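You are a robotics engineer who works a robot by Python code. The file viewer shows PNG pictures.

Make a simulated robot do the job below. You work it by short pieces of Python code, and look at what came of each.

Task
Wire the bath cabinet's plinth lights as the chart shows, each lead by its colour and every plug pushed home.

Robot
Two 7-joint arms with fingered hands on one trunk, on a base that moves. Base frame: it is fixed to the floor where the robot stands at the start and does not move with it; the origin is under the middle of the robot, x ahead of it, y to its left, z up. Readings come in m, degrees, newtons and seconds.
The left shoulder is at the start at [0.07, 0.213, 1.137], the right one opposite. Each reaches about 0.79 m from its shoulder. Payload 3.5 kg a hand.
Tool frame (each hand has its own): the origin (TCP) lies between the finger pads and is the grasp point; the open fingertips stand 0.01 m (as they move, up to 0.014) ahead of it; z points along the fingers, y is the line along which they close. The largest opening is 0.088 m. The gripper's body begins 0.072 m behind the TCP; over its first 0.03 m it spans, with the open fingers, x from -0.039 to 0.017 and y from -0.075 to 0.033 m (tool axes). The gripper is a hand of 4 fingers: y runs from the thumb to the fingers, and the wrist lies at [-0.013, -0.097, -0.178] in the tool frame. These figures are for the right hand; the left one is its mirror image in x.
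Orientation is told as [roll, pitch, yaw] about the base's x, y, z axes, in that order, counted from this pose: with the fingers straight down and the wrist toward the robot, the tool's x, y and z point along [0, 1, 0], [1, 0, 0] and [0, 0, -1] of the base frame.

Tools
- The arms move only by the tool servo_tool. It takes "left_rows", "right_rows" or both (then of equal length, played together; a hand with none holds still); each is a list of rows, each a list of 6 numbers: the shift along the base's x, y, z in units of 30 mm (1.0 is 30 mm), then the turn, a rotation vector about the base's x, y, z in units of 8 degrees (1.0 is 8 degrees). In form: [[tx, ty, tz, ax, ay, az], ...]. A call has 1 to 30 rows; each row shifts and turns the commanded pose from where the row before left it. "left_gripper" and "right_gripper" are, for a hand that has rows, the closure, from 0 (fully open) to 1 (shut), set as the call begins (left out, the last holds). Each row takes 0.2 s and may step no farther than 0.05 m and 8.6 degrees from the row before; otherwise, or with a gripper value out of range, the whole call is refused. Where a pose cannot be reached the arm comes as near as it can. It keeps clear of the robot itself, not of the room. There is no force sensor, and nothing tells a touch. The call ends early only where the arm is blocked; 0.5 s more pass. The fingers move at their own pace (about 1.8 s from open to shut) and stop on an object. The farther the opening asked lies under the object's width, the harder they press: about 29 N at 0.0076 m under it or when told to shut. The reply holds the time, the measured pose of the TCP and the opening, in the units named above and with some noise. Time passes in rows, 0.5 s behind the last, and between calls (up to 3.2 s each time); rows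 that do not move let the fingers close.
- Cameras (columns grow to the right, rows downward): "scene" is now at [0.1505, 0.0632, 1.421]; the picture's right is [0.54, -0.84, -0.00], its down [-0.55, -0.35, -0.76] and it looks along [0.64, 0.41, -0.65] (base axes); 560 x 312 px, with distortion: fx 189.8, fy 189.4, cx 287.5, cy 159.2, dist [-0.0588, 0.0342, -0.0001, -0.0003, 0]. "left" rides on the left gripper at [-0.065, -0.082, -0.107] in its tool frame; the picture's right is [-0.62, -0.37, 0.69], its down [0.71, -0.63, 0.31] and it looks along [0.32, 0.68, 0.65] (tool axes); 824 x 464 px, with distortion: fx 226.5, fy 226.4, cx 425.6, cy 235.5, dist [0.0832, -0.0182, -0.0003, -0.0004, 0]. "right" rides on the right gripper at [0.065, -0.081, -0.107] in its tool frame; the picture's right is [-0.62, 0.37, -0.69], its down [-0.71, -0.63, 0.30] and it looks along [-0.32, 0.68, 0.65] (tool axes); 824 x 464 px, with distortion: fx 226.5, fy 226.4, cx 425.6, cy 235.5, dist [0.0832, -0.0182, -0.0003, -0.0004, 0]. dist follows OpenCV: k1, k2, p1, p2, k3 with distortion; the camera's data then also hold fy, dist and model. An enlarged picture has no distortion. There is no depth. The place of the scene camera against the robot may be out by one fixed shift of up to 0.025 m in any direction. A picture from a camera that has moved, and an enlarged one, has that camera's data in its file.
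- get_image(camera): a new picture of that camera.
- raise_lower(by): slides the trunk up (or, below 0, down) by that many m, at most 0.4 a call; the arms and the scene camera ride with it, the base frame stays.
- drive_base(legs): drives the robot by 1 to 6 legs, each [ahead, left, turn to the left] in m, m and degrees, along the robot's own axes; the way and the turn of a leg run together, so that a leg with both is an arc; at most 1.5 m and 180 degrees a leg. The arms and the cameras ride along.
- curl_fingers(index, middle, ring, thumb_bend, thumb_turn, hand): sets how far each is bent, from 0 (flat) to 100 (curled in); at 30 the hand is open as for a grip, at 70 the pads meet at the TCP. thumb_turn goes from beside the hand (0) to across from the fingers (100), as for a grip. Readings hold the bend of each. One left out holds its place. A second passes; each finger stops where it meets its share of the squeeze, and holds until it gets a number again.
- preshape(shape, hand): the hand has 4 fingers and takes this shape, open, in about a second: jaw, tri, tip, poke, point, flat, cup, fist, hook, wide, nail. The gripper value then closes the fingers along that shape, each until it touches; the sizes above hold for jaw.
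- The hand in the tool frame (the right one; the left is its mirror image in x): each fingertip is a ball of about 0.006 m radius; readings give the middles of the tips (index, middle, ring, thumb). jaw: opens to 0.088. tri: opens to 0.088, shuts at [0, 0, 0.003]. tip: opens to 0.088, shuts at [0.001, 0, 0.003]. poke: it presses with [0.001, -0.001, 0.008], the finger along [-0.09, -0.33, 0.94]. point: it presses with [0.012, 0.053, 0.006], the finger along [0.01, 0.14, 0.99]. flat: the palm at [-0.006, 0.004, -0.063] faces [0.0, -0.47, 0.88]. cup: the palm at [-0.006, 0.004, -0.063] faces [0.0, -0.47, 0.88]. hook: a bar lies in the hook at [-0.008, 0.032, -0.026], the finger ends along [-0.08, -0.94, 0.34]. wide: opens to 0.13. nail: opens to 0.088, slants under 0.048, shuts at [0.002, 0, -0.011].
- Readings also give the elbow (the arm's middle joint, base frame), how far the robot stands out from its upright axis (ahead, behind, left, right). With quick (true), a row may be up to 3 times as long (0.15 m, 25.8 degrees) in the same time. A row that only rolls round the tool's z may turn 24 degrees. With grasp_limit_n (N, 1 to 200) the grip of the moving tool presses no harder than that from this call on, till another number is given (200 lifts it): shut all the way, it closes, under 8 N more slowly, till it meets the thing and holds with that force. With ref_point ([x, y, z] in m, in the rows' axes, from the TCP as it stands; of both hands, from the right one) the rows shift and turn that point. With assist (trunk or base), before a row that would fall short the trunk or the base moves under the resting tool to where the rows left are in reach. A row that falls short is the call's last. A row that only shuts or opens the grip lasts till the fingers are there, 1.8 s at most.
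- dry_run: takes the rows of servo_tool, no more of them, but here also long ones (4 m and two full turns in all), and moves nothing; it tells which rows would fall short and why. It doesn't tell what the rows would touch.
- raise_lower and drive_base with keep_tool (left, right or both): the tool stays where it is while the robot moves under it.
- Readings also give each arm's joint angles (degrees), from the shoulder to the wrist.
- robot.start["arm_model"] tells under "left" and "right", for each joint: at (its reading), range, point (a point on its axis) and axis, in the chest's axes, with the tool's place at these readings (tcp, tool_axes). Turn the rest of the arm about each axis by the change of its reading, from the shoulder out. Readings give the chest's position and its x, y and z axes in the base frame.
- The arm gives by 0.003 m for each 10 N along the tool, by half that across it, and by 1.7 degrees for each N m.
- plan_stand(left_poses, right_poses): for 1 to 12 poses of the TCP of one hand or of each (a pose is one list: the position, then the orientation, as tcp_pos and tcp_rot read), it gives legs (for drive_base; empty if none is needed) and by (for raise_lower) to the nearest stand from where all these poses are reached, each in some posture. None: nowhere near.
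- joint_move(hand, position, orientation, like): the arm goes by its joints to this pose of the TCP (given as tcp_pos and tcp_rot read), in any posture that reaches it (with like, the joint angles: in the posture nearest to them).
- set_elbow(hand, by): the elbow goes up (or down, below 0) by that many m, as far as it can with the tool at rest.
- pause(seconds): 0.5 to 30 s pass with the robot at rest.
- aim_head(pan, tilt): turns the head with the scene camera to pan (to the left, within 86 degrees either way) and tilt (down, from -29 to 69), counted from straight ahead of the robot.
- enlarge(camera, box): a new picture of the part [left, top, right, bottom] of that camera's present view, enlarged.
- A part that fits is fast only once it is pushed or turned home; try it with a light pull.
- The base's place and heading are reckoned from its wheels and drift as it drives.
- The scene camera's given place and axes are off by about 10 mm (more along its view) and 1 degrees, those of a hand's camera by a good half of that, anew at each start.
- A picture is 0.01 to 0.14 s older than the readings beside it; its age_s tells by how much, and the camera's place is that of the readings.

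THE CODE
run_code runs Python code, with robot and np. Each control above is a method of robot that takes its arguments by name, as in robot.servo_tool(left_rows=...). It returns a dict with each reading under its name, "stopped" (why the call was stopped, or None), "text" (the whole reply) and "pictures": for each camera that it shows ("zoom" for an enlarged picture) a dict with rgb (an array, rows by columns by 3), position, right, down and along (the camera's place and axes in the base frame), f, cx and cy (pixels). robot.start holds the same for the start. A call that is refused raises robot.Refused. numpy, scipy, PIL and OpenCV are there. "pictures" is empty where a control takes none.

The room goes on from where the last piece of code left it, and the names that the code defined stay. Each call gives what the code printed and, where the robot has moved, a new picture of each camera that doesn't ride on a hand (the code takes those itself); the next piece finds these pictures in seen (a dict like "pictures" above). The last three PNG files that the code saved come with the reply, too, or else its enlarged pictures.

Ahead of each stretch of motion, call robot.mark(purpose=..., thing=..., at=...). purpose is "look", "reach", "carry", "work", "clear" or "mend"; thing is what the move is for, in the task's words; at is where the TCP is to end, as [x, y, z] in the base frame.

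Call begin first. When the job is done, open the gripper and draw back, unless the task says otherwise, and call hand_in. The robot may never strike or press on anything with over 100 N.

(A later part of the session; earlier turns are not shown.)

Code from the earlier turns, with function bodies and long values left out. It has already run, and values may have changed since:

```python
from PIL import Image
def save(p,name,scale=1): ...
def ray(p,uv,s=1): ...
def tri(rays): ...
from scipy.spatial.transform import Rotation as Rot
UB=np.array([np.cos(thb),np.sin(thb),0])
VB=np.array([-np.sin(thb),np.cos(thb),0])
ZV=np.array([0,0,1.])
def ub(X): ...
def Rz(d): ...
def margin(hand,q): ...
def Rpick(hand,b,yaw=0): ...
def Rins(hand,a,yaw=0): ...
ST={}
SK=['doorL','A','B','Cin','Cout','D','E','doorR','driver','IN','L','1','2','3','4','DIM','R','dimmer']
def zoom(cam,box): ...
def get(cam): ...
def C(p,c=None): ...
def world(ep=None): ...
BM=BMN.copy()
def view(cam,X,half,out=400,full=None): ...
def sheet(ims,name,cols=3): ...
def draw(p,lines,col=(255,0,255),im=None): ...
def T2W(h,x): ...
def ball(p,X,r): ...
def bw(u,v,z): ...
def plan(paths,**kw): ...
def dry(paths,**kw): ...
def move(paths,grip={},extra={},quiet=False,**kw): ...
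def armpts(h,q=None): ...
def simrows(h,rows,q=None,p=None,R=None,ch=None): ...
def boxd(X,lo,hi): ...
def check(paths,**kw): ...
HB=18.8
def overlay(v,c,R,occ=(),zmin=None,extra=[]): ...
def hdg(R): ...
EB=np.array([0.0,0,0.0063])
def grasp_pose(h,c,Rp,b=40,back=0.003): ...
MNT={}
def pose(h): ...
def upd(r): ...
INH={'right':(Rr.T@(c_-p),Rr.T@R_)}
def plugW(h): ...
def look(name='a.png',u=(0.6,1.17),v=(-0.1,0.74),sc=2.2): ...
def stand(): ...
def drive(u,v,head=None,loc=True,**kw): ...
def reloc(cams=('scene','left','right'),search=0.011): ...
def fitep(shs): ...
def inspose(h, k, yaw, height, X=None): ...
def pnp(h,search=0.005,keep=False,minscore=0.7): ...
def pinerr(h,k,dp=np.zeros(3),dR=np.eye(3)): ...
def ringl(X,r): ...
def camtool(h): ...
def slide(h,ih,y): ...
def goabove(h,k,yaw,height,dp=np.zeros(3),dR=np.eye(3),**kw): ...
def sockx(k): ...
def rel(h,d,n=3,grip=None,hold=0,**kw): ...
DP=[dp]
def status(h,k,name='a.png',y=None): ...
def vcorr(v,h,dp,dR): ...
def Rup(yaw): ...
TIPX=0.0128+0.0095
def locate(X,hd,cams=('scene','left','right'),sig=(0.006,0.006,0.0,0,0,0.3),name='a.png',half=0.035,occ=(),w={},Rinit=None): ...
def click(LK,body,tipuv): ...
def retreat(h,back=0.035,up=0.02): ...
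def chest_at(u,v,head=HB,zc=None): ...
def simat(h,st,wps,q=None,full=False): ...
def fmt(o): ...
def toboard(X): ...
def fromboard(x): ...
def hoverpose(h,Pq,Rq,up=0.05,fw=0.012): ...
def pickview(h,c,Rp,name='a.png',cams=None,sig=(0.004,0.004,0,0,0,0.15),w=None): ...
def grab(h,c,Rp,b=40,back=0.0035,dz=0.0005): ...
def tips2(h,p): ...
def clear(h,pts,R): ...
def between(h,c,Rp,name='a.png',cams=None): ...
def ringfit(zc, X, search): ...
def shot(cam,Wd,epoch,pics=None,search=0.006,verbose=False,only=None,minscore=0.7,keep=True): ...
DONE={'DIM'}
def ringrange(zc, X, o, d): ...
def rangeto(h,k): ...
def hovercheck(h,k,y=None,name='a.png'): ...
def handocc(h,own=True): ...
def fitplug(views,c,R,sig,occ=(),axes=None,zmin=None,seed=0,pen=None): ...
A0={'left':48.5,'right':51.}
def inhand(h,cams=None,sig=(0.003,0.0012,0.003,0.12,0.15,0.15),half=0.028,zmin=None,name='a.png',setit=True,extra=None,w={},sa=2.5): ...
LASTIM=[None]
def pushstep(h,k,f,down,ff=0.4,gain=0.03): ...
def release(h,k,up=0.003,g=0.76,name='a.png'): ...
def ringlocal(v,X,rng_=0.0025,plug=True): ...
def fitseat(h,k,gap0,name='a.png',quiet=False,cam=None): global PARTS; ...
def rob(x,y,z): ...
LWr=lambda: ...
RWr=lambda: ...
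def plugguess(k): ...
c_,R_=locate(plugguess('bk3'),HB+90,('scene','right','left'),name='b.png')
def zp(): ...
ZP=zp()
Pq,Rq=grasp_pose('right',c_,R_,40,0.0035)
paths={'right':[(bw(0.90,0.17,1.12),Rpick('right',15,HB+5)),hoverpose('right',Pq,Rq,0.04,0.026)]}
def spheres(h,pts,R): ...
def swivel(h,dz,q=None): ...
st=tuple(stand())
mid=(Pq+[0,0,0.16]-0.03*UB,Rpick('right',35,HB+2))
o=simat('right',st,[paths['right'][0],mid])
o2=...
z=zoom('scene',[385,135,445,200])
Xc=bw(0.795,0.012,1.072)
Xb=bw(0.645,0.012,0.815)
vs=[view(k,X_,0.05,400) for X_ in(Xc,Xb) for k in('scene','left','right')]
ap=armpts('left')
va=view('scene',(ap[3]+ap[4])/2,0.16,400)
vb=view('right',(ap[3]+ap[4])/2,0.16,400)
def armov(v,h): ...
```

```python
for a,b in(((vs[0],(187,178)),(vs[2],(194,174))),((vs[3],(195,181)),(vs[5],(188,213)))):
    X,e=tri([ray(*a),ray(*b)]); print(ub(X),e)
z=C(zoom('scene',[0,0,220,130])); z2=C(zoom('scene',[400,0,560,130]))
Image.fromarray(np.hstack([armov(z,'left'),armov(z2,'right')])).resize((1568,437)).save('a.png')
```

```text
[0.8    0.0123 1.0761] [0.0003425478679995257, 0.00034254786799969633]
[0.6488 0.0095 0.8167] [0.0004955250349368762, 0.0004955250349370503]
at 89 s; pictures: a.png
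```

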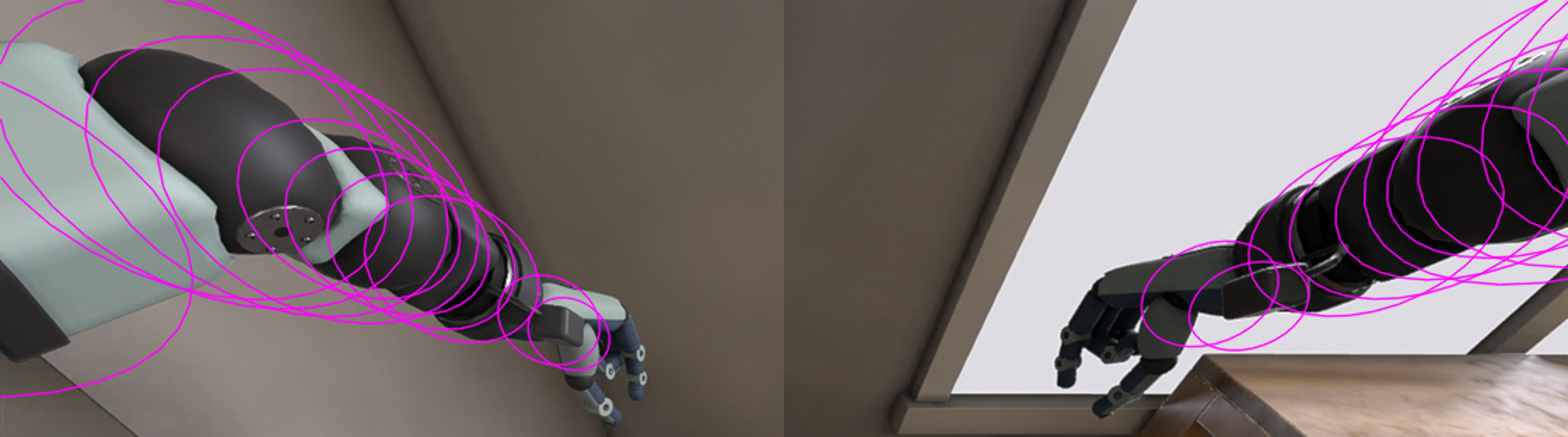

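```python
Pq,Rq=grasp_pose('right',c_,Rz(-2)@R_,37,0.0035)
paths={'right':[(bw(0.90,0.19,1.12),Rpick('right',15,HB+3)),(Pq+[0,0,0.13]-0.03*UB+0.015*VB,Rpick('right',33,HB-1)),hoverpose('right',Pq,Rq,0.04,0.026)]}
_=check({'right':paths['right']+[(Pq,Rq)]})
move(paths,grip={'right':0.785})
c1,R1_=pickview('right',c_,R_,cams=('right',),name=None,sig=(0.005,0.005,0,0,0,0.15))
c2,R2_=pickview('right',c1,R1_,cams=('right',),name='b.png',sig=(0.003,0.003,0.003,0,0,0.05))
save(zoom('scene',[300,130,460,230]),'a.png',1.5)
```

```text
right n 20 maxerr 0.0002 minmargin 17 end q [ 83.  20.  63.  48.  11. -12. -31.] elbow [0.64 0.03 1.09] {'wall': 0.553, 'back': 0.169, 'chart': -0.003, 'board': 0.021}
arm-arm 0.285 | every row is in reach
right rows 18 err mm [-2.9  1.3  1.6] deg [-0.4  0.   0.2] w 0.0172 q [91.2, 29.3, 63.0, 67.9, 15.5, -4.0, -28.5] elbow [ 0.63 -0.01  1.13]
plug [0.9832 0.2415 0.8168] heading vs bench 91.3 pitch 0.0 roll 0.0 score 0.63 ['right']
plug [0.9846 0.242  0.8146] heading vs bench 91.4 pitch 0.0 roll 0.0 score 0.63 ['right']
at 93 s; pictures: scene, b.png, a.png
```

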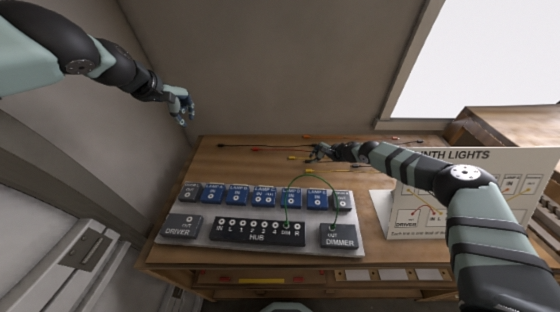

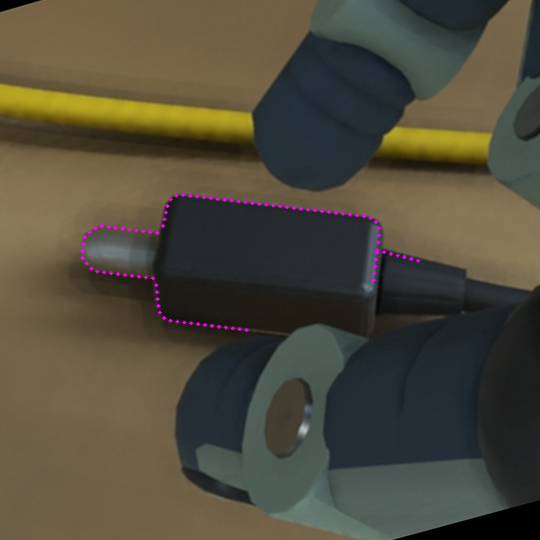

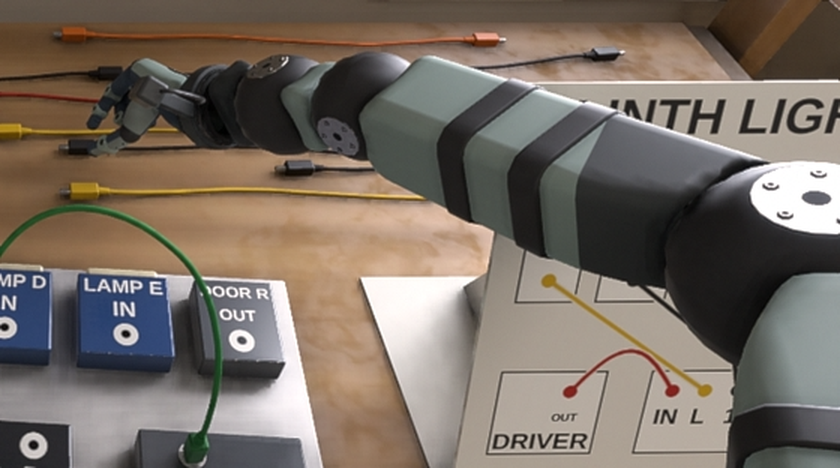

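```python
print(clear('right',armpts('right'),pose('right')[1]))
Pq,Rq=grasp_pose('right',c2,Rz(-1)@R2_,37,0.0035); st=tuple(stand())
for dz in(0,0.03,0.05,0.07):
    q=swivel('right',dz); o=simat('right',st,[(Pq+0.016*ZV,Rq),(Pq-0.002*ZV,Rq),(Pq+0.05*ZV+0.03*VB,Rq),(bw(0.94,0.47,1.03),Rpick('right',30,HB+5)),inspose('right','D',87,0.1),inspose('right','D',87,-0.01)],q)
    print(dz,q.round(),round(clear('right',armpts('right',q),pose('right')[1])['chart'],3),[round(x['chart'],3) for x in o[:3]],fmt(o[3:]))
```

```text
{'wall': np.float64(0.5818214304437157), 'back': np.float64(0.19757367420983854), 'chart': np.float64(0.00013838928929507666), 'board': np.float64(0.06393836959999313)}
0 [ 91.  29.  63.  68.  16.  -4. -28.] 0.0 [np.float64(0.003), np.float64(0.014), np.float64(0.02)] m12 q4= 39 w0.34 c0.04 b0.08 ez1.21 | m12 q4=132 w0.34 c0.20 b0.12 ez1.32 | m19 q4=125 w0.47 c0.13 b0.01 ez1.21
0.03 [ 99.  24.  43.  69.   2.  -6. -14.] 0.007 [np.float64(0.011), np.float64(0.017), np.float64(0.022)] m10 q4= 44 w0.34 c0.05 b0.08 ez1.23 | m12 q4=132 w0.34 c0.21 b0.12 ez1.36 | m19 q4=125 w0.47 c0.15 b0.01 ez1.26
0.05 [104.  18.  27.  68.  -9.  -5.  -2.] 0.013 [np.float64(0.015), np.float64(0.018), np.float64(0.024)] m 8 q4= 47 w0.34 c0.05 b0.08 ez1.24 | m12 q4=132 w0.34 c0.21 b0.12 ez1.37 | m11 q4=124 w0.47 c0.15 b0.01 ez1.27
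0.07 [107.   6.   3.  66. -27.  -0.  18.] 0.017 [np.float64(0.019), np.float64(0.02), np.float64(0.026)] m 2 q4= 48 w0.34 c0.06 b0.08 ez1.25 | m 3 q4=132 w0.34 c0.21 b0.12 ez1.37 | m 4 q4=124 w0.47 c0.16 b0.01 ez1.27
at 93 s; pictures: none, as the robot has not moved
```

```python
def descend(h,c,Rp,b,dyaw=0,side=0.0,back=0.0035,over=0.0003):
    Pq,Rq=grasp_pose(h,c,Rz(dyaw)@Rp,b,back); Pq=Pq+side*Rq[:,1]
    move({h:[(Pq+0.016*ZV,Rq),(Pq-over*ZV,Rq,1.5)]},vmax=0.018); return Pq,Rq
def between(h,c,Rp,name='a.png',cams=None):
    c3,R3=locate(np.r_[c[:2],ZP],hdg(Rp),cams or (h,),sig=(0.005,0.005,0.0012,0,0,0.15),occ=handocc(h),half=0.028,name=name)
    p,Rr=pose(h); e=c3-(p+Rr@EB); d=R3.T@e; print('plug centre from pinch: along %.1f side %.1f up %.1f'%tuple(d*1000),'tcp above plug z %.1f'%((p[2]-ZP)*1000)); return c3,R3,d
cm=(c1+c2)/2
Pq,Rq=descend('right',cm,R2_,37,-1,-0.0005)
c3,R3_,d=between('right',cm,R2_)
```

```text
right rows 6 err mm [ 2.5 -1.3  2.1] deg [ 0.3 -0.3 -0.3] w 0.0177 q [83.4, 21.1, 61.9, 48.7, 9.8, -13.3, -30.6] elbow [0.64 0.03 1.09]
plug [0.9848 0.2414 0.8154] heading vs bench 91.5 pitch 0.0 roll 0.0 score 0.57 ['right']
plug centre from pinch: along 5.1 side 0.6 up -2.1 tcp above plug z 5.7
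at 95 s; pictures: scene, a.png
```

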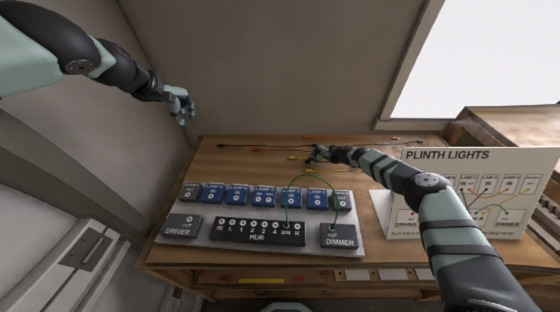

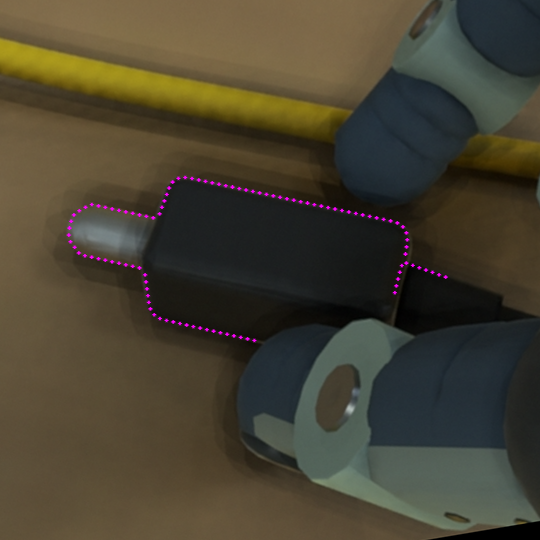

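```python
def closelift(h,Rp,d,lift,ease=0.0005,along=0.004,name='a.png',cams=None,b=40):
    rel(h,Rp[:,0]*(d[0]-along)*(abs(d[0]-along)>0.001)+ease*ZV,1,grip=1.0,hold=1)
    p,Rr=pose(h); R_in=Rr.T@Rp; INH[h]=(EB+R_in[:,0]*along,R_in); A0[h]=90-b
    move({h:[(p+[0,0,0.015],Rr,1.5),(p+lift,Rr)]},vmax=0.025,quiet=True)
    ih=inhand(h,cams=cams or (h,'scene'),name=name,sa=6,sig=(0.004,0.0012,0.004,0.12,0.15,0.2)); d=ih[1][:,0]; A0[h]=np.degrees(np.arctan2(abs(d[0]),d[2]))
robot.mark(purpose='carry',thing='black lead, first plug to LAMP D IN',at=(world()['D']+[0,0,0.02]).tolist())
closelift('right',R3_,d,0.04*ZV+0.04*VB,b=37)
st=tuple(stand())
paths={'right':[(bw(0.96,0.46,1.0),Rpick('right',33,HB+5)),(bw(0.86,0.56,1.04),Rpick('right',25,HB+15))]}
_=check(paths)
```

```text
right in hand c [ 5.3 -0.3  8.7] a 55.2 ytilt -1.3 roll -4.1 up 1.0 along 5.7 tip [23.6 -0.8 21.5] score 0.60 w 0.0055
right n 14 maxerr 0.0002 minmargin 2 end q [114. -21.  68.  45.  42. -15. -14.] elbow [0.61 0.24 1.24] {'wall': 0.251, 'back': 0.161, 'chart': 0.041, 'board': 0.068}
arm-arm 0.038 | every row is in reach
at 98 s; pictures: scene, a.png
```

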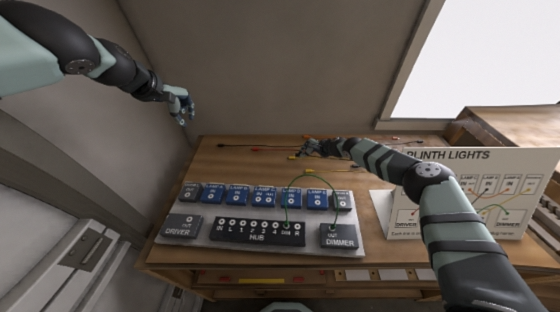

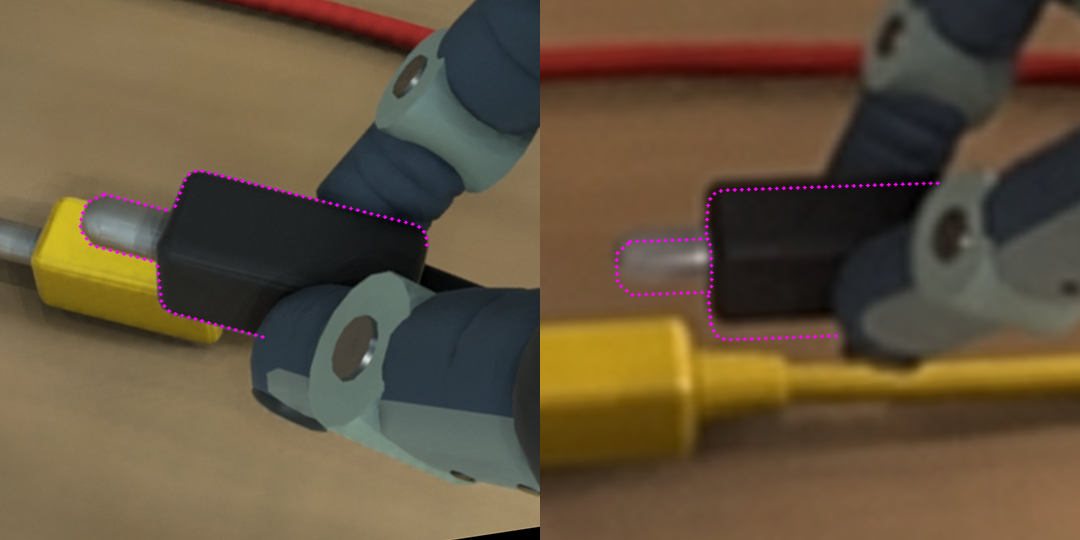

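```python
def check(paths,**kw):
    rows=plan(paths,**kw); sims={h:simrows(h,r) for h,r in rows.items()}; ok=True
    for h,s_ in sims.items():
        cl=[clear(h,x[2],x[3]) for x in s_]; m={k:round(float(min(c[k] for c in cl)),3) for k in cl[0]}
        print(h,'n',len(s_),'err',round(max(x[1] for x in s_),4),'margin',round(min(margin(h,x[0]) for x in s_)),'end q',s_[-1][0].round(),m)
        ok&=m['wall']>0.015 and m['back']>0.01 and m['chart']>0.002 and m['board']>-0.002
    n=len(next(iter(rows.values()))); dm=9
    for i in range(n):
        ss=[spheres(h,*(sims[h][i][2:] if h in sims else (armpts(h),pose(h)[1]))) for h in('left','right')]
        dm=min(dm,(np.linalg.norm(ss[0][0][:,None]-ss[1][0][None],axis=2)-ss[0][1][:,None]-ss[1][1][None]).min())
    t=dry(paths,**kw).split('\n')[0]; ok&=dm>0.02 and t.startswith('every row')
    print('arm-arm',round(dm,3),'|',t[:300],'| OK' if ok else '| NOT OK'); return ok
def go(paths,grip={},**kw):
    if not check(paths,**kw): raise RuntimeError('path not clear')
    return move(paths,grip,**kw)
Ph,Rh=inspose('right','D',80,0.03)
paths={'right':[(bw(0.96,0.45,1.0),Rpick('right',33,HB+5)),(bw(0.89,0.51,1.02),Rpick('right',20,HB+20)),(Ph+0.13*VB+0.05*ZV+0.01*UB,Rh),(Ph+0.07*VB,Rh),(Ph,Rh)]}
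go(paths)
dp,dR,e=hovercheck('right','D',name='b.png')
LK=look()
```

```text
right n 32 err 0.0002 margin 3 end q [135. -14.  18. 130. -16.  59. -88.] {'wall': 0.284, 'back': 0.159, 'chart': 0.041, 'board': 0.051}
arm-arm 0.057 | every row is in reach | OK
right rows 32 err mm [ 2.1 -3.4 -2.1] deg [-0.   0.2 -0.1] w 0.0049 q [130.5, -2.4, 22.4, 131.2, -13.2, 58.2, -98.3] elbow [0.6  0.14 1.31]
pnp 13 rings, tcp shift mm [-0.1 -0.4 -0.6] rot [ 0.01  0.06 -0.05] rms 0.2
range by size 0.1643 by pose 0.1664
right in hand c [ 2.3 -0.5  8. ] a 55.8 ytilt -7.9 roll -3.8 up -0.1 along 2.9 tip [20.6 -3.5 20.4] score 0.72 w 0.0049
finger mid [ 2.  -0.3  3.5]
D pin tip - socket (u,v,z) mm [ 0.9 -7.1 30.3] tilt [-2.1 -6.3]
at 107 s; pictures: scene, b.png, a.png
```

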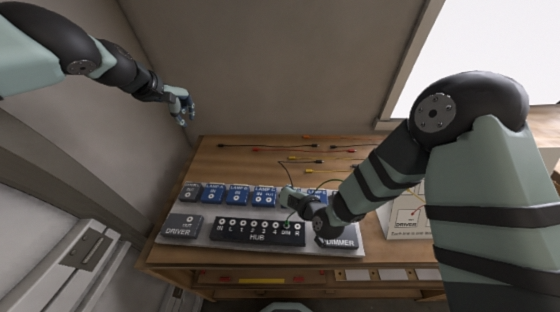

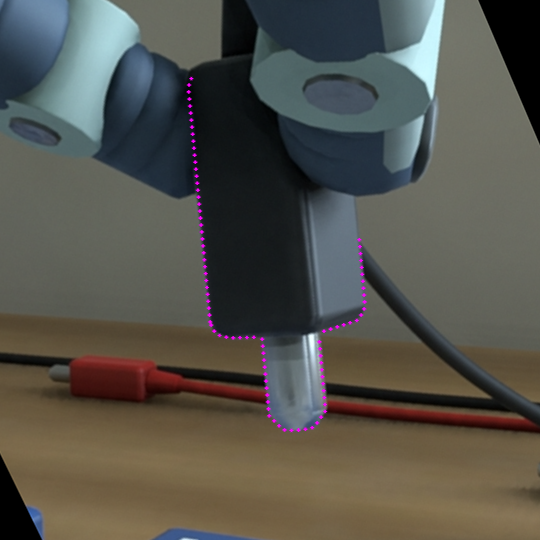

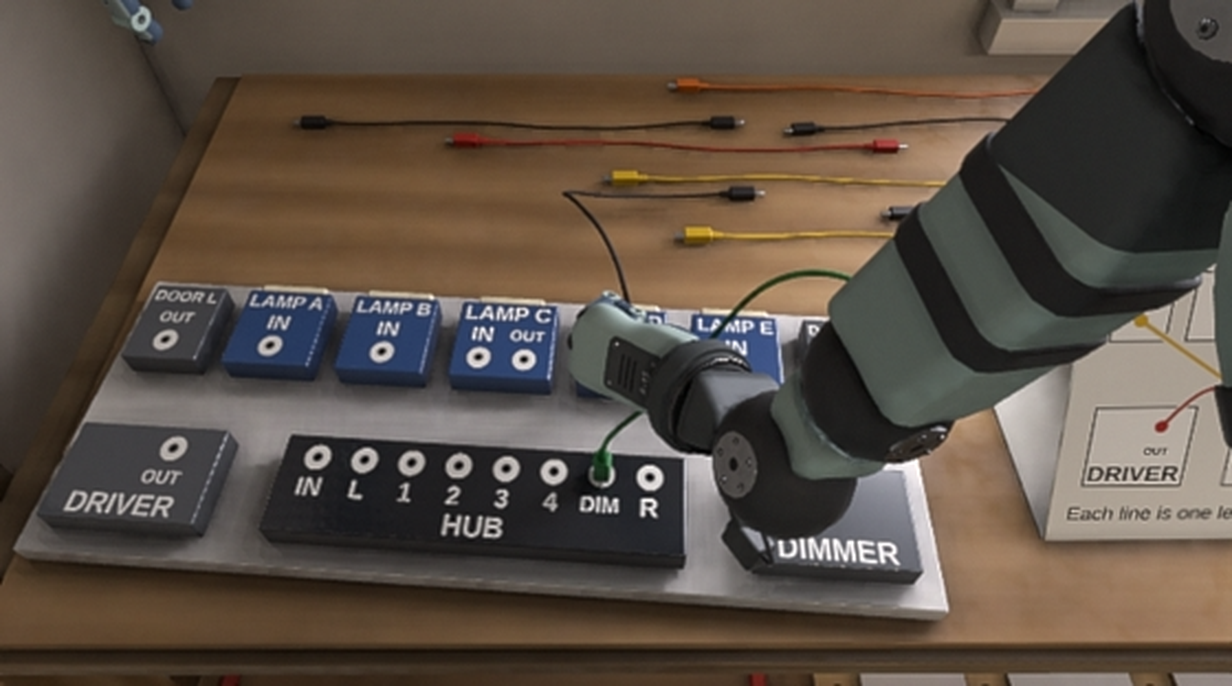

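```python
print(ST['right_fingertips'],ST['right_bend'])
c,Rp=plugW('right')
sheet([view('right',c,0.08,700),view('left',c,0.09,700)],'a.png',2)
```

```text
[[0.0029, 0.0091, 0.0044], [-0.0067, -0.0023, -0.0495], [-0.0209, -0.0033, -0.0553], [0.0012, -0.0098, 0.0026]] [67.0, 100.0, 100.0, 67.0, 100.0]
at 107 s; pictures: a.png
```

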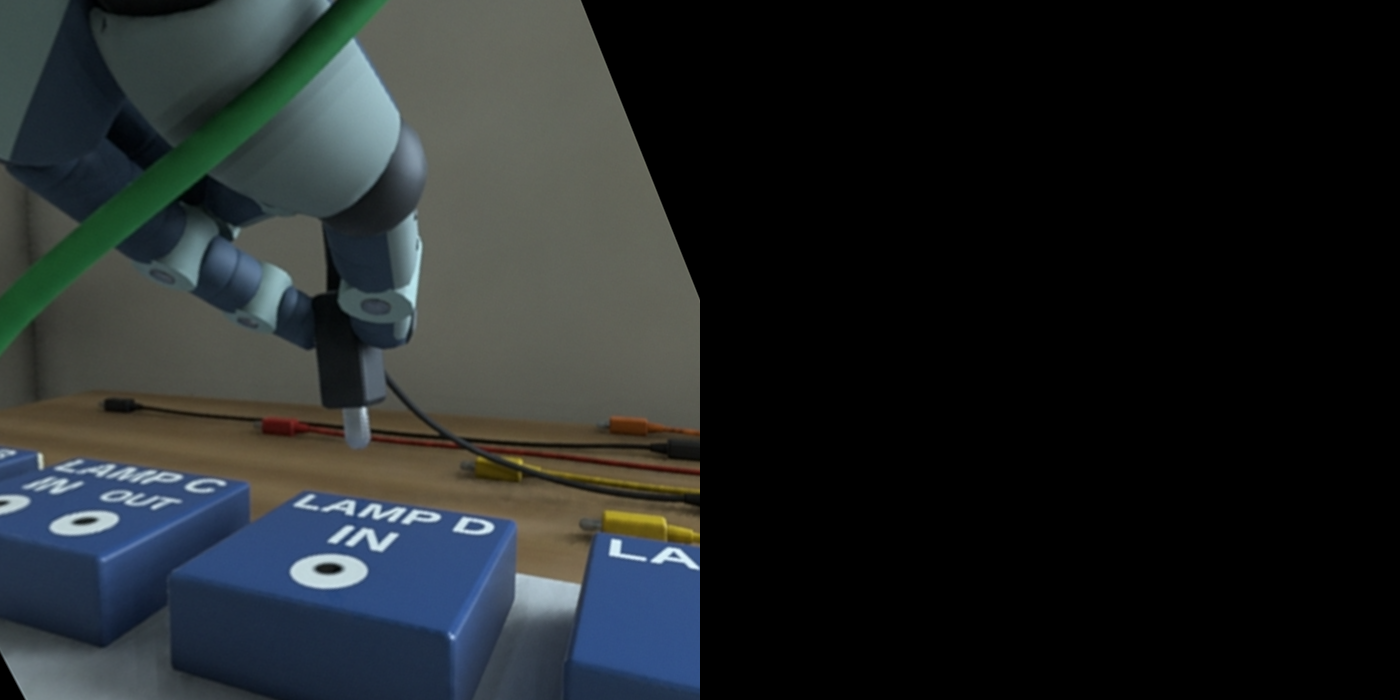

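```python
DEV=[(-0.098,-0.022,-0.146,0.146),(-0.098,-0.022,-0.302,-0.194),(-0.098,-0.022,0.194,0.302),(0.028,0.104,-0.305,0.305)]
def camclear(h,k,yaw,height=-0.0095):
    P,Rr=inspose(h,k,yaw,height); cp=P+Rr@(camtool(h)-0.008*MNT[h][1][:,2]); q=toboard(cp)
    d=min([boxd(q,np.array([a,c,-0.05]),np.array([b,d_,0])) for a,b,c,d_ in DEV]+[q[2]+0.026 if q[0]>-0.125 else 1]); dpl=min([np.hypot(*(q-BM[SK.index(s_)])[:2]) for s_ in DONE]+[1])
    return 'yaw %d cam (board) %s clear %.3f plugs %.3f'%(yaw,q.round(3),d-0.017,dpl-0.025)
for yaw in(70,80,87,95): print(camclear('right','D',yaw))
```

```text
yaw 70 cam (board) [-0.104 -0.136  0.015] clear -0.001 plugs 0.057
yaw 80 cam (board) [-0.094 -0.162  0.015] clear 0.005 plugs 0.058
yaw 87 cam (board) [-0.085 -0.179  0.015] clear 0.004 plugs 0.040
yaw 95 cam (board) [-0.072 -0.197  0.015] clear -0.002 plugs 0.018
at 107 s; pictures: none, as the robot has not moved
```

```python
def hovercheck(h,k,name=None,tiltsig=2.5):
    dp,dR,n=pnp(h,keep=True); X=world()[k]
    v=vcorr(view(h,X-dp+[0,0,0.006],0.02,500),h,dp,dR); sh,rs_,scl=ringlocal(v,X,plug=False)
    if rs_>0.3: dp=dp+sh
    DP[0]=dp; print('ring %.2f'%rs_,(sh*1000).round(1),round(scl,3))
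    inhand(h,cams=(h,),half=0.026,sig=(0.004,0.0012,0.004,0.12,0.15,0.2),name=name,extra=sockx(k),sa=tiltsig)
    e=pinerr(h,k,dp,dR); return dp,dR,e
def approach(h,k,yaw,dp,dR):
    robot.mark(purpose='work',thing='plug into '+k,at=inspose(h,k,yaw,-0.0095)[0].tolist())
    P,Rr=inspose(h,k,yaw,0.005); move({h:[(P-dp,dR.T@Rr)]},vmax=0.015,wmax=4,quiet=True)
    return hovercheck(h,k)
def enter(h,k,yaw,dp,dR):
    P1,R1_=inspose(h,k,yaw,0.002); P2,_r=inspose(h,k,yaw,-0.0045)
    move({h:[(P1-dp,dR.T@R1_),(P2-dp,dR.T@R1_)]},vmax=0.004,wmax=2.5,quiet=True)
    return fitseat(h,k,0.0075,name=None)
def pushhome(h,k,f,maxn=4):
    ims=[]; tot=0
    for i in range(maxn):
        dn=min(f['gap']+0.0,0.0065) if i==0 else 0.003
        f=pushstep(h,k,f,max(dn,0.003)); ims.append(f['im'])
        if f['gap']<0.0008: break
    return f,ims
dp,dR,e=approach('right','D',83,dp,dR); ims=[LASTIM[0]]
if np.hypot(*e[:2])<0.004:
    f=enter('right','D',83,dp,dR); ims.append(f['im'])
sheet(ims,'a.png',2)
```

```text
pnp 13 rings, tcp shift mm [-0.1 -0.1 -0.1] rot [-0.04  0.01 -0.01] rms 0.2
ring 0.85 [-0.  0. -0.] 1.012
right in hand c [ 5.4 -0.8 15.5] a 55.1 ytilt -16.7 roll -5.8 up -4.7 along 9.5 tip [22.9 -7.2 27.7] score 0.39 w 0.0035
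D pin tip - socket (u,v,z) mm [ 2.8 -2.6  0.8] tilt [-0.5 -9.2]
pnp 11 rings, tcp shift mm [-0.9  0.   0.2] rot [-0.07  0.07  0.1 ] rms 0.8
D gap 9.6 mm lean [ 0.5 -0.2] tcp [-8.6 -1.4 28.7] inh [ 0.6  0.5 10.9] score 0.34 ring 0.77 [-0.  0. -0.] 1.004
at 111 s; pictures: scene, a.png
```

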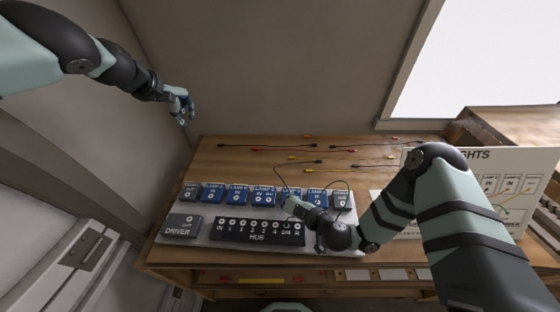

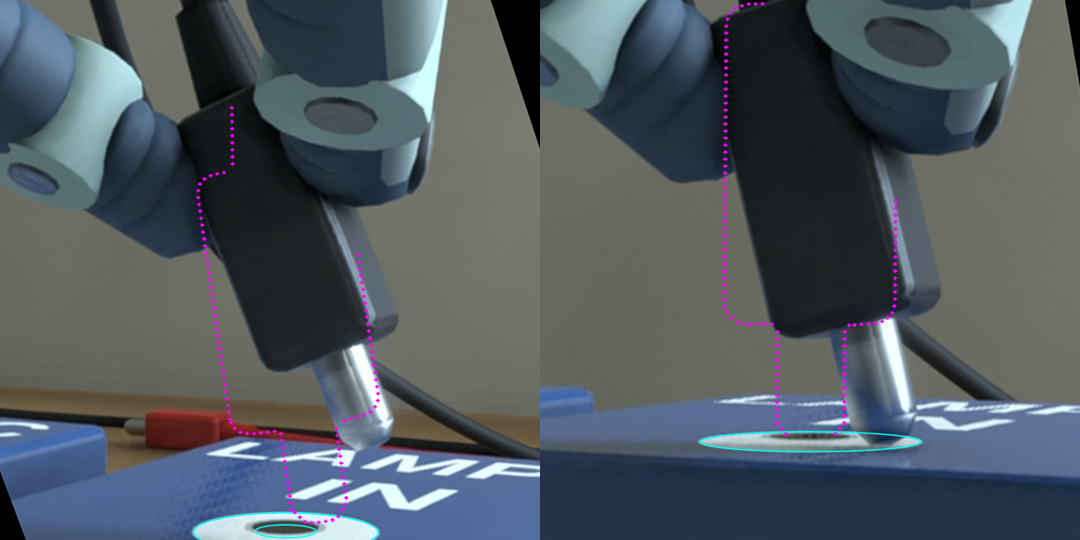

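```python
print(toboard(C(get('right'))['position']),ST['right_fingertips'],ST['right_bend'])
robot.mark(purpose='mend',thing='black plug tilted in the pinch',at=Ph.tolist())
move({'right':[(pose('right')[0]+[0,0,0.012],pose('right')[1]),(Ph+0.005*VB,Rh)]},vmax=0.015,wmax=5,extra={'grasp_limit_n':12},grip={'right':1.0})
print(ST['right_fingertips'],ST['right_bend'])
sheet([view('right',T2W('right',[0.003,0,0.008]),0.03,540),view('right',T2W('right',[0.003,0,0.008]),0.08,540)],'a.png',2)
```

```text
[-0.0868 -0.1647  0.0134] [[0.0043, 0.0084, 0.0032], [-0.0075, -0.0006, -0.0498], [-0.0209, -0.0033, -0.0553], [-0.0046, -0.0088, 0.0022]] [67.0, 100.0, 100.0, 68.0, 100.0]
right rows 6 err mm [-1.5  0.9  1.6] deg [0. 0. 0.] w 0.0014 q [126.3, 3.6, 30.5, 130.8, -3.5, 59.3, -99.4] elbow [0.61 0.11 1.3 ]
[[0.0014, 0.0079, 0.0032], [-0.0075, -0.0012, -0.0499], [-0.0209, -0.0033, -0.0553], [-0.0039, -0.0101, 0.0031]] [66.0, 100.0, 100.0, 69.0, 100.0]
at 113 s; pictures: scene, a.png
```

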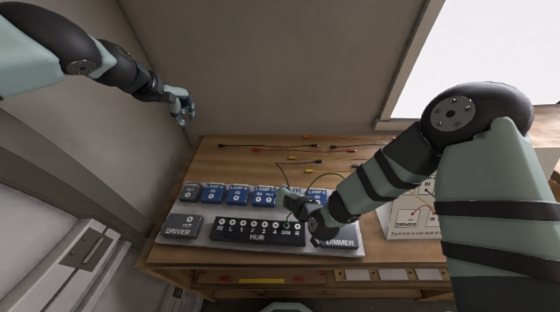

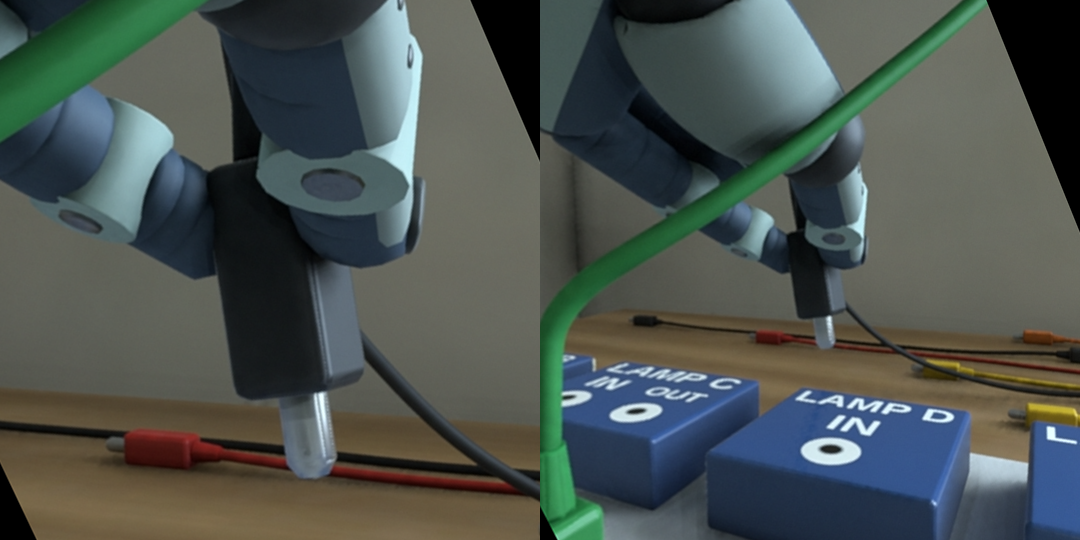

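```python
def inhand_wide(h,name=None,extra=None,zmin=None,sa=3.0,half=0.028):
    c,Rp=plugW(h); occ=handocc(h); p,Rr=pose(h); R0=Rr@(Rpick(h,90-A0[h],0).T@Rz(90 if h=='right' else -90)); c0=p+Rr@EB+R0[:,0]*0.004
    v=view(h,c0+R0[:,0]*0.004,half,540)
    def pen(cc,RR):
        ct=(cc-p)@Rr; d=RR[:,:,0]@Rr; y=ct[:,1]-0.004*d[:,1]; a=np.degrees(np.arctan2(abs(d[:,0]),d[:,2])); roll=np.degrees(np.arcsin(RR[:,:,2]@Rr[:,1]))
        return (y/0.0005)**2+((a-A0[h])/sa)**2+((roll+4)/6)**2
    best_=None
    for t in(0,-10,10,-20,20):
        Rt=Rot.from_rotvec(np.radians(t)*R0[:,2]).as_matrix()@R0
        o=fitplug([v],p+Rr@EB+Rt[:,0]*0.004,Rt,(0.005,0.0012,0.004,0.12,0.12,0.12),occ,axes=Rt,zmin=zmin,pen=pen)
        if best_ is None or o[2]>best_[2]: best_=o
        if best_[2]>0.62: break
    c2,R2,s_=best_; ih=(Rr.T@(c2-p),Rr.T@R2); d=ih[1][:,0]; a=np.degrees(np.arctan2(abs(d[0]),d[2])); up=ih[1][:,2]@(ih[0]-EB)
    print(h,'in hand c',(ih[0]*1000).round(1),'a %.1f ytilt %.1f roll %.1f up %.1f along %.1f'%(a,np.degrees(np.arcsin(d[1])),np.degrees(np.arcsin(ih[1][1,2])),up*1000,d@(ih[0]-EB)*1000),'score %.2f'%s_)
    INH[h]=ih; SC[0]=s_; LASTIM[0]=overlay(v,c2,R2,occ,zmin,extra=extra(v) if extra else [])
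    if name: Image.fromarray(LASTIM[0]).save(name)
    return ih
SC=[0]
def hovercheck(h,k,name=None):
    dp,dR,n=pnp(h,keep=True); X=world()[k]
    v=vcorr(view(h,X-dp+[0,0,0.006],0.02,500),h,dp,dR); sh,rs_,scl=ringlocal(v,X,plug=False)
    if rs_>0.3: dp=dp+sh
    DP[0]=dp; print('ring %.2f'%rs_,(sh*1000).round(1),round(scl,3))
    inhand_wide(h,name=name,extra=sockx(k))
    e=pinerr(h,k,dp,dR); return dp,dR,e
A0['right']=55.5
dp,dR,e=hovercheck('right','D'); ims=[LASTIM[0]]
rel('right',-e+[0,0,0.016]+0.002*VB,2)
dp,dR,e=hovercheck('right','D'); ims.append(LASTIM[0])
c,Rp=plugW('right'); ims.append(view('right',c,0.08,540)); sheet(ims,'a.png')
```

```text
pnp 13 rings, tcp shift mm [-1.4 -0.8 -1. ] rot [-0.06  0.08 -0.02] rms 0.2
ring 0.88 [-0.  0. -0.] 1.016
right in hand c [ 2.7 -1.  10.3] a 56.2 ytilt -11.2 roll -5.8 up -1.8 along 4.6 score 0.71
D pin tip - socket (u,v,z) mm [-1.2  1.1 32.1] tilt [-2.9 -9.5]
pnp 13 rings, tcp shift mm [ 0.1 -1.  -0.3] rot [-0.05  0.03 -0.02] rms 0.5
ring 0.87 [-0.   0.  -0.1] 1.016
right in hand c [ 2.4 -0.9 10.4] a 56.4 ytilt -11.3 roll -5.2 up -2.0 along 4.4 score 0.74
D pin tip - socket (u,v,z) mm [ 0.8  1.9 17.2] tilt [-3.1 -9.6]
at 114 s; pictures: scene, a.png
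```

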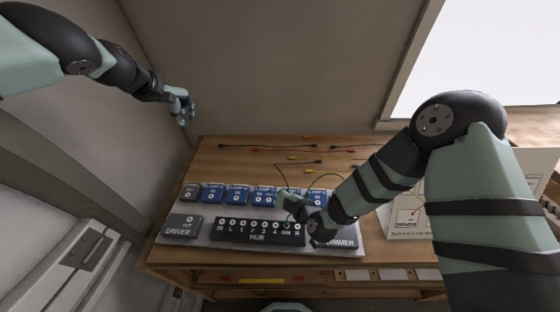

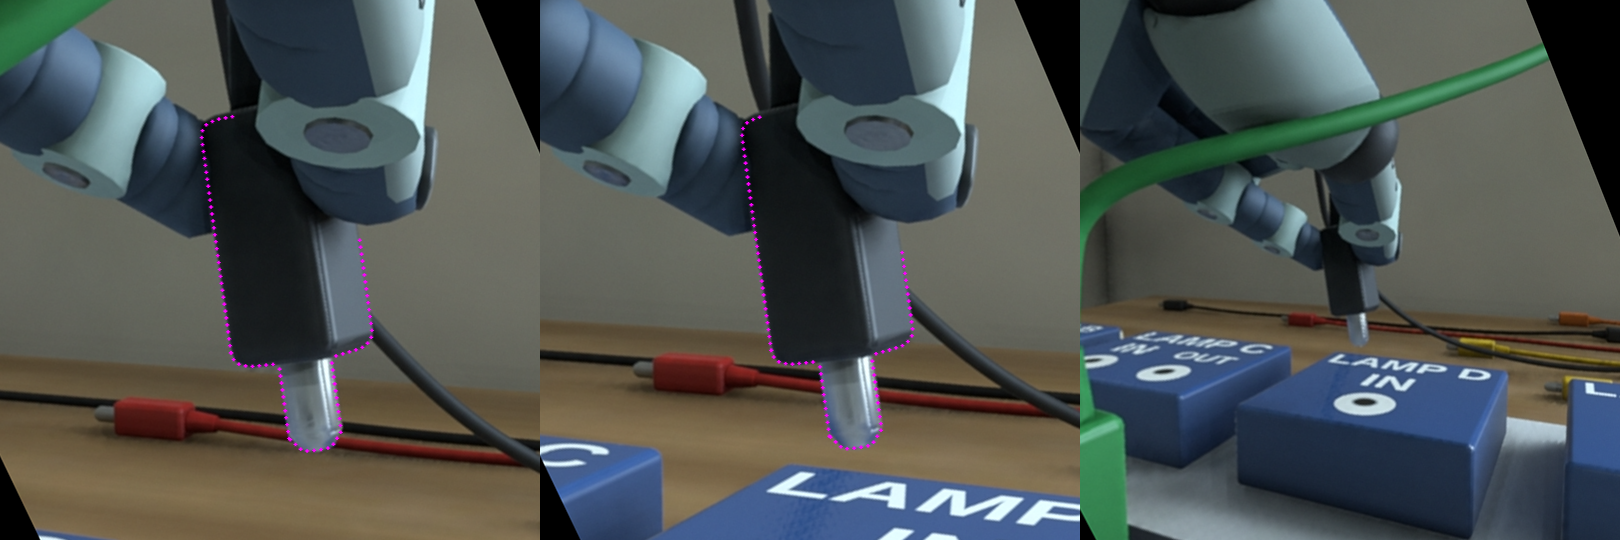

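```python
def aim(h,k,height,dp,dR,frac=1.0,maxdeg=6):
    p,Rr=pose(h); c,Rp=INH[h]; d=dR@Rr@Rp[:,0]; ax=np.cross(d,-ZV); ang=min(np.arcsin(np.linalg.norm(ax))*frac,np.radians(maxdeg))
    Rn=Rot.from_rotvec(ax/np.linalg.norm(ax)*ang).as_matrix()@dR@Rr
    P=world()[k]+height*ZV-Rn@(c+TIPX*Rp[:,0]); return P-dp,dR.T@Rn
robot.mark(purpose='work',thing='black plug into LAMP D IN',at=(world()['D']+[0,0,0.02]).tolist())
move({'right':[aim('right','D',0.004,dp,dR,0.5)]},vmax=0.015,wmax=4,quiet=True)
dp,dR,e=hovercheck('right','D','a.png'); print(toboard(C(get('right'))['position']))
```

```text
pnp 12 rings, tcp shift mm [-0.3  0.  -0.3] rot [-0.02 -0.05 -0.02] rms 0.2
ring 0.85 [-0.   0.  -0.1] 1.016
right in hand c [ 2.5 -1.  10.3] a 56.2 ytilt -11.6 roll -5.5 up -1.9 along 4.4 score 0.69
D pin tip - socket (u,v,z) mm [-0.6  0.1  6. ] tilt [-1.6 -5.3]
[-0.0889 -0.1555  0.0355]
at 115 s; pictures: scene, a.png
```

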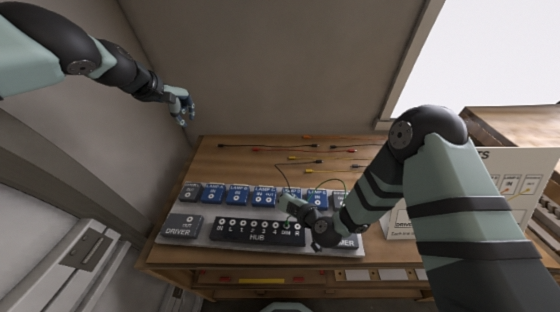

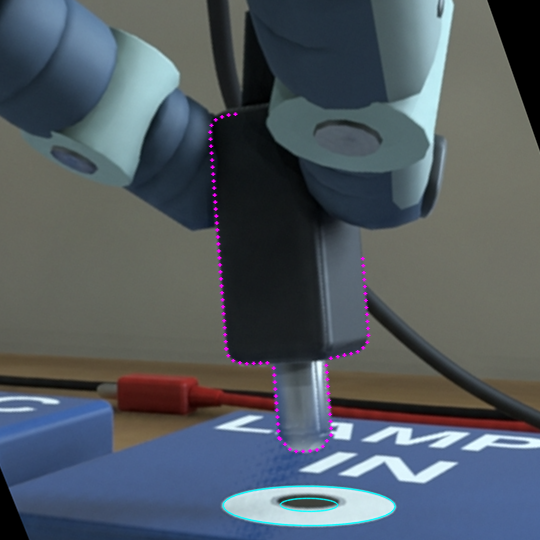

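```python
def enter(h,k,e):
    rows=[np.r_[(-e*[1,1,0]-(e[2]-0.002)*ZV*0.999)/0.03,0,0,0].tolist()]+[[0,0,-0.003/0.03,0,0,0]]*2
    upd(robot.servo_tool(**{h+'_rows':rows})); return fitseat(h,k,0.007,name=None)
f=enter('right','D',e); Image.fromarray(f['im']).save('a.png')
```

```text
pnp 11 rings, tcp shift mm [ 0.2 -1.   0.5] rot [ 0.08 -0.06  0.01] rms 0.9
D gap 7.2 mm lean [-1.1  4.9] tcp [-5.4  2.  26.6] inh [2.8 0.1 7.8] score 0.65 ring 0.80 [ 0.  -0.  -0.1] 1.008
at 117 s; pictures: scene, a.png
```

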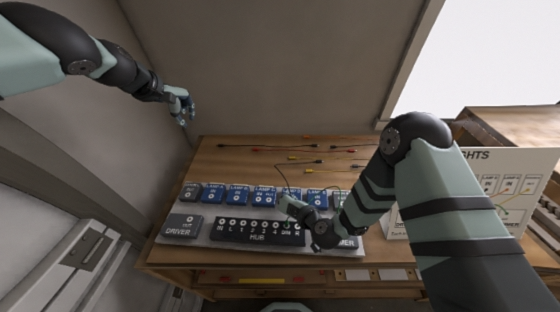

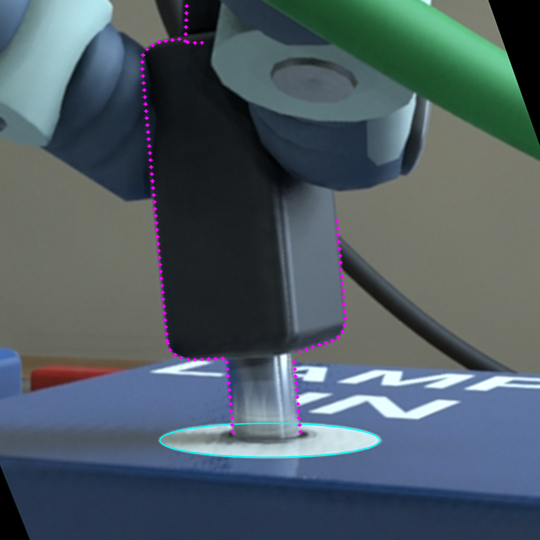

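```python
def pushstep(h,k,f,down,ff=0.4,gain=0.03,**kw):
    Rr=pose(h)[1]; y=Rr[:,1]*[1,1,0]; y/=np.linalg.norm(y); vd=world()[k]-C(get(h))['position']; vd[2]=0; vd/=np.linalg.norm(vd)
    l=f['lean']; ld=(l@vd)*vd; lat=-(l-ld)*gain-ld*gain*0.6; free=min(down,max(0,f['gap']-0.0048)); load=down-free
    rows=[]
    if free>0.001: rows.append(lat-free*ZV); rows.append(-ff*y*load-load*ZV)
    else: rows.append(lat-ff*y*load-down*ZV)
    upd(robot.servo_tool(**{h+'_rows':[np.r_[r/0.03,0,0,0].tolist() for r in rows]},**kw)); d=np.sum(rows,0)
    print('  step',(ub(d)*1000).round(1)); g=fitseat(h,k,max(f['gap']-0.002,0.002),name=None); g['d']=d; g['score']=SC[0]; return g
def pushhome(h,k,f,maxn=3,N=18):
    ims=[]
    for i in range(maxn):
        dn=max(0.003,f['gap']-0.0048+0.003)
        f=pushstep(h,k,f,dn,**({'grasp_limit_n':N,h+'_gripper':1.0} if i==0 and N else {})); ims.append(f['im'])
        if f['gap']<0.0008 or np.linalg.norm(f['lean'])>0.15: break
    return f,ims
f,ims=pushhome('right','D',f); sheet(ims,'a.png')
```

```text
step [ 0.5 -3.7 -5.4]
pnp 11 rings, tcp shift mm [-1.1 -0.8  0.8] rot [0.01 0.06 0.03] rms 0.3
D gap 5.3 mm lean [0.5 1. ] tcp [-4.8  0.7 23.3] inh [ 1.5 -0.1  7. ] score 0.67 ring 0.79 [-0.   0.1 -0. ] 1.008
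  step [-0.3 -1.7 -3.5]
pnp 11 rings, tcp shift mm [-1.2 -0.7 -0.1] rot [-0.09 -0.08 -0.02] rms 0.4
D gap 2.4 mm lean [-0.1 -0.2] tcp [-5.2 -0.2 20. ] inh [1.2 0.4 6.9] score 0.64 ring 0.75 [-0.  0.  0.] 1.004
  step [-0.2 -1.1 -3. ]
pnp 10 rings, tcp shift mm [-0.8 -0.7 -1.2] rot [-0.02  0.02 -0.02] rms 0.3
D gap 0.3 mm lean [-0.3 -0.4] tcp [-5.7 -0.6 17.7] inh [0.8 0.9 7.2] score 0.63 ring 0.73 [-0.  0.  0.] 1.004
at 119 s; pictures: scene, a.png
```

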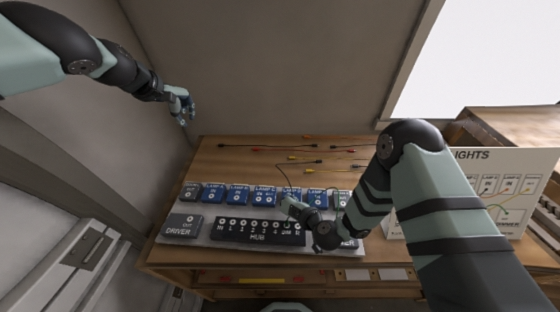

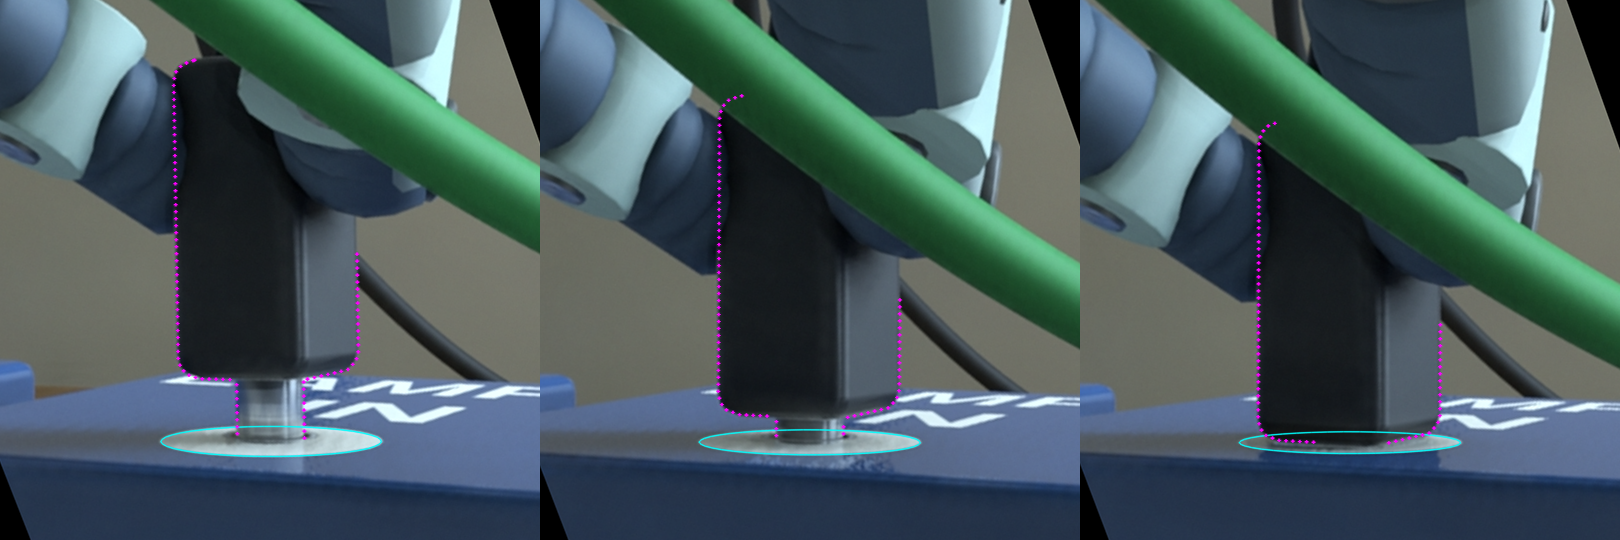

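```python
f=release('right','D',up=0.002,name='b.png'); DONE.add('D')
assert f['gap']<0.001
rt=retreat('right',0.025,0.025)
paths={'right':[rt,(rt[0]+[0,0,0.09]-0.01*VB,rt[1]),(rt[0]+[0,0,0.2]-0.12*VB+0.02*UB,Rins('right',25,HB+55)),RWr()]}
go(paths)
LK=look()
```

```text
pnp 10 rings, tcp shift mm [0.9 0.2 0.9] rot [-0.    0.03 -0.03] rms 17.1
D gap 0.2 mm lean [0.3 0.4] tcp [-5.6 -3.4 15.2] inh [-0.7  4.1  5.7] score 0.67 ring 0.72 [-0.  0.  0.] 1.004
right n 21 err 0.0002 margin 1 end q [160.  33.  21.  90.  36. -31. -43.] {'wall': 0.468, 'back': 0.312, 'chart': 0.109, 'board': -0.001}
arm-arm 0.262 | every row is in reach | OK
right rows 21 err mm [0.5 0.8 0.5] deg [-0.3  0.1 -0. ] w 0.0228 q [158.4, 36.2, 28.1, 89.6, 43.5, -28.9, -46.6] elbow [ 0.47 -0.05  1.36]
at 125 s; pictures: scene, b.png, a.png
```

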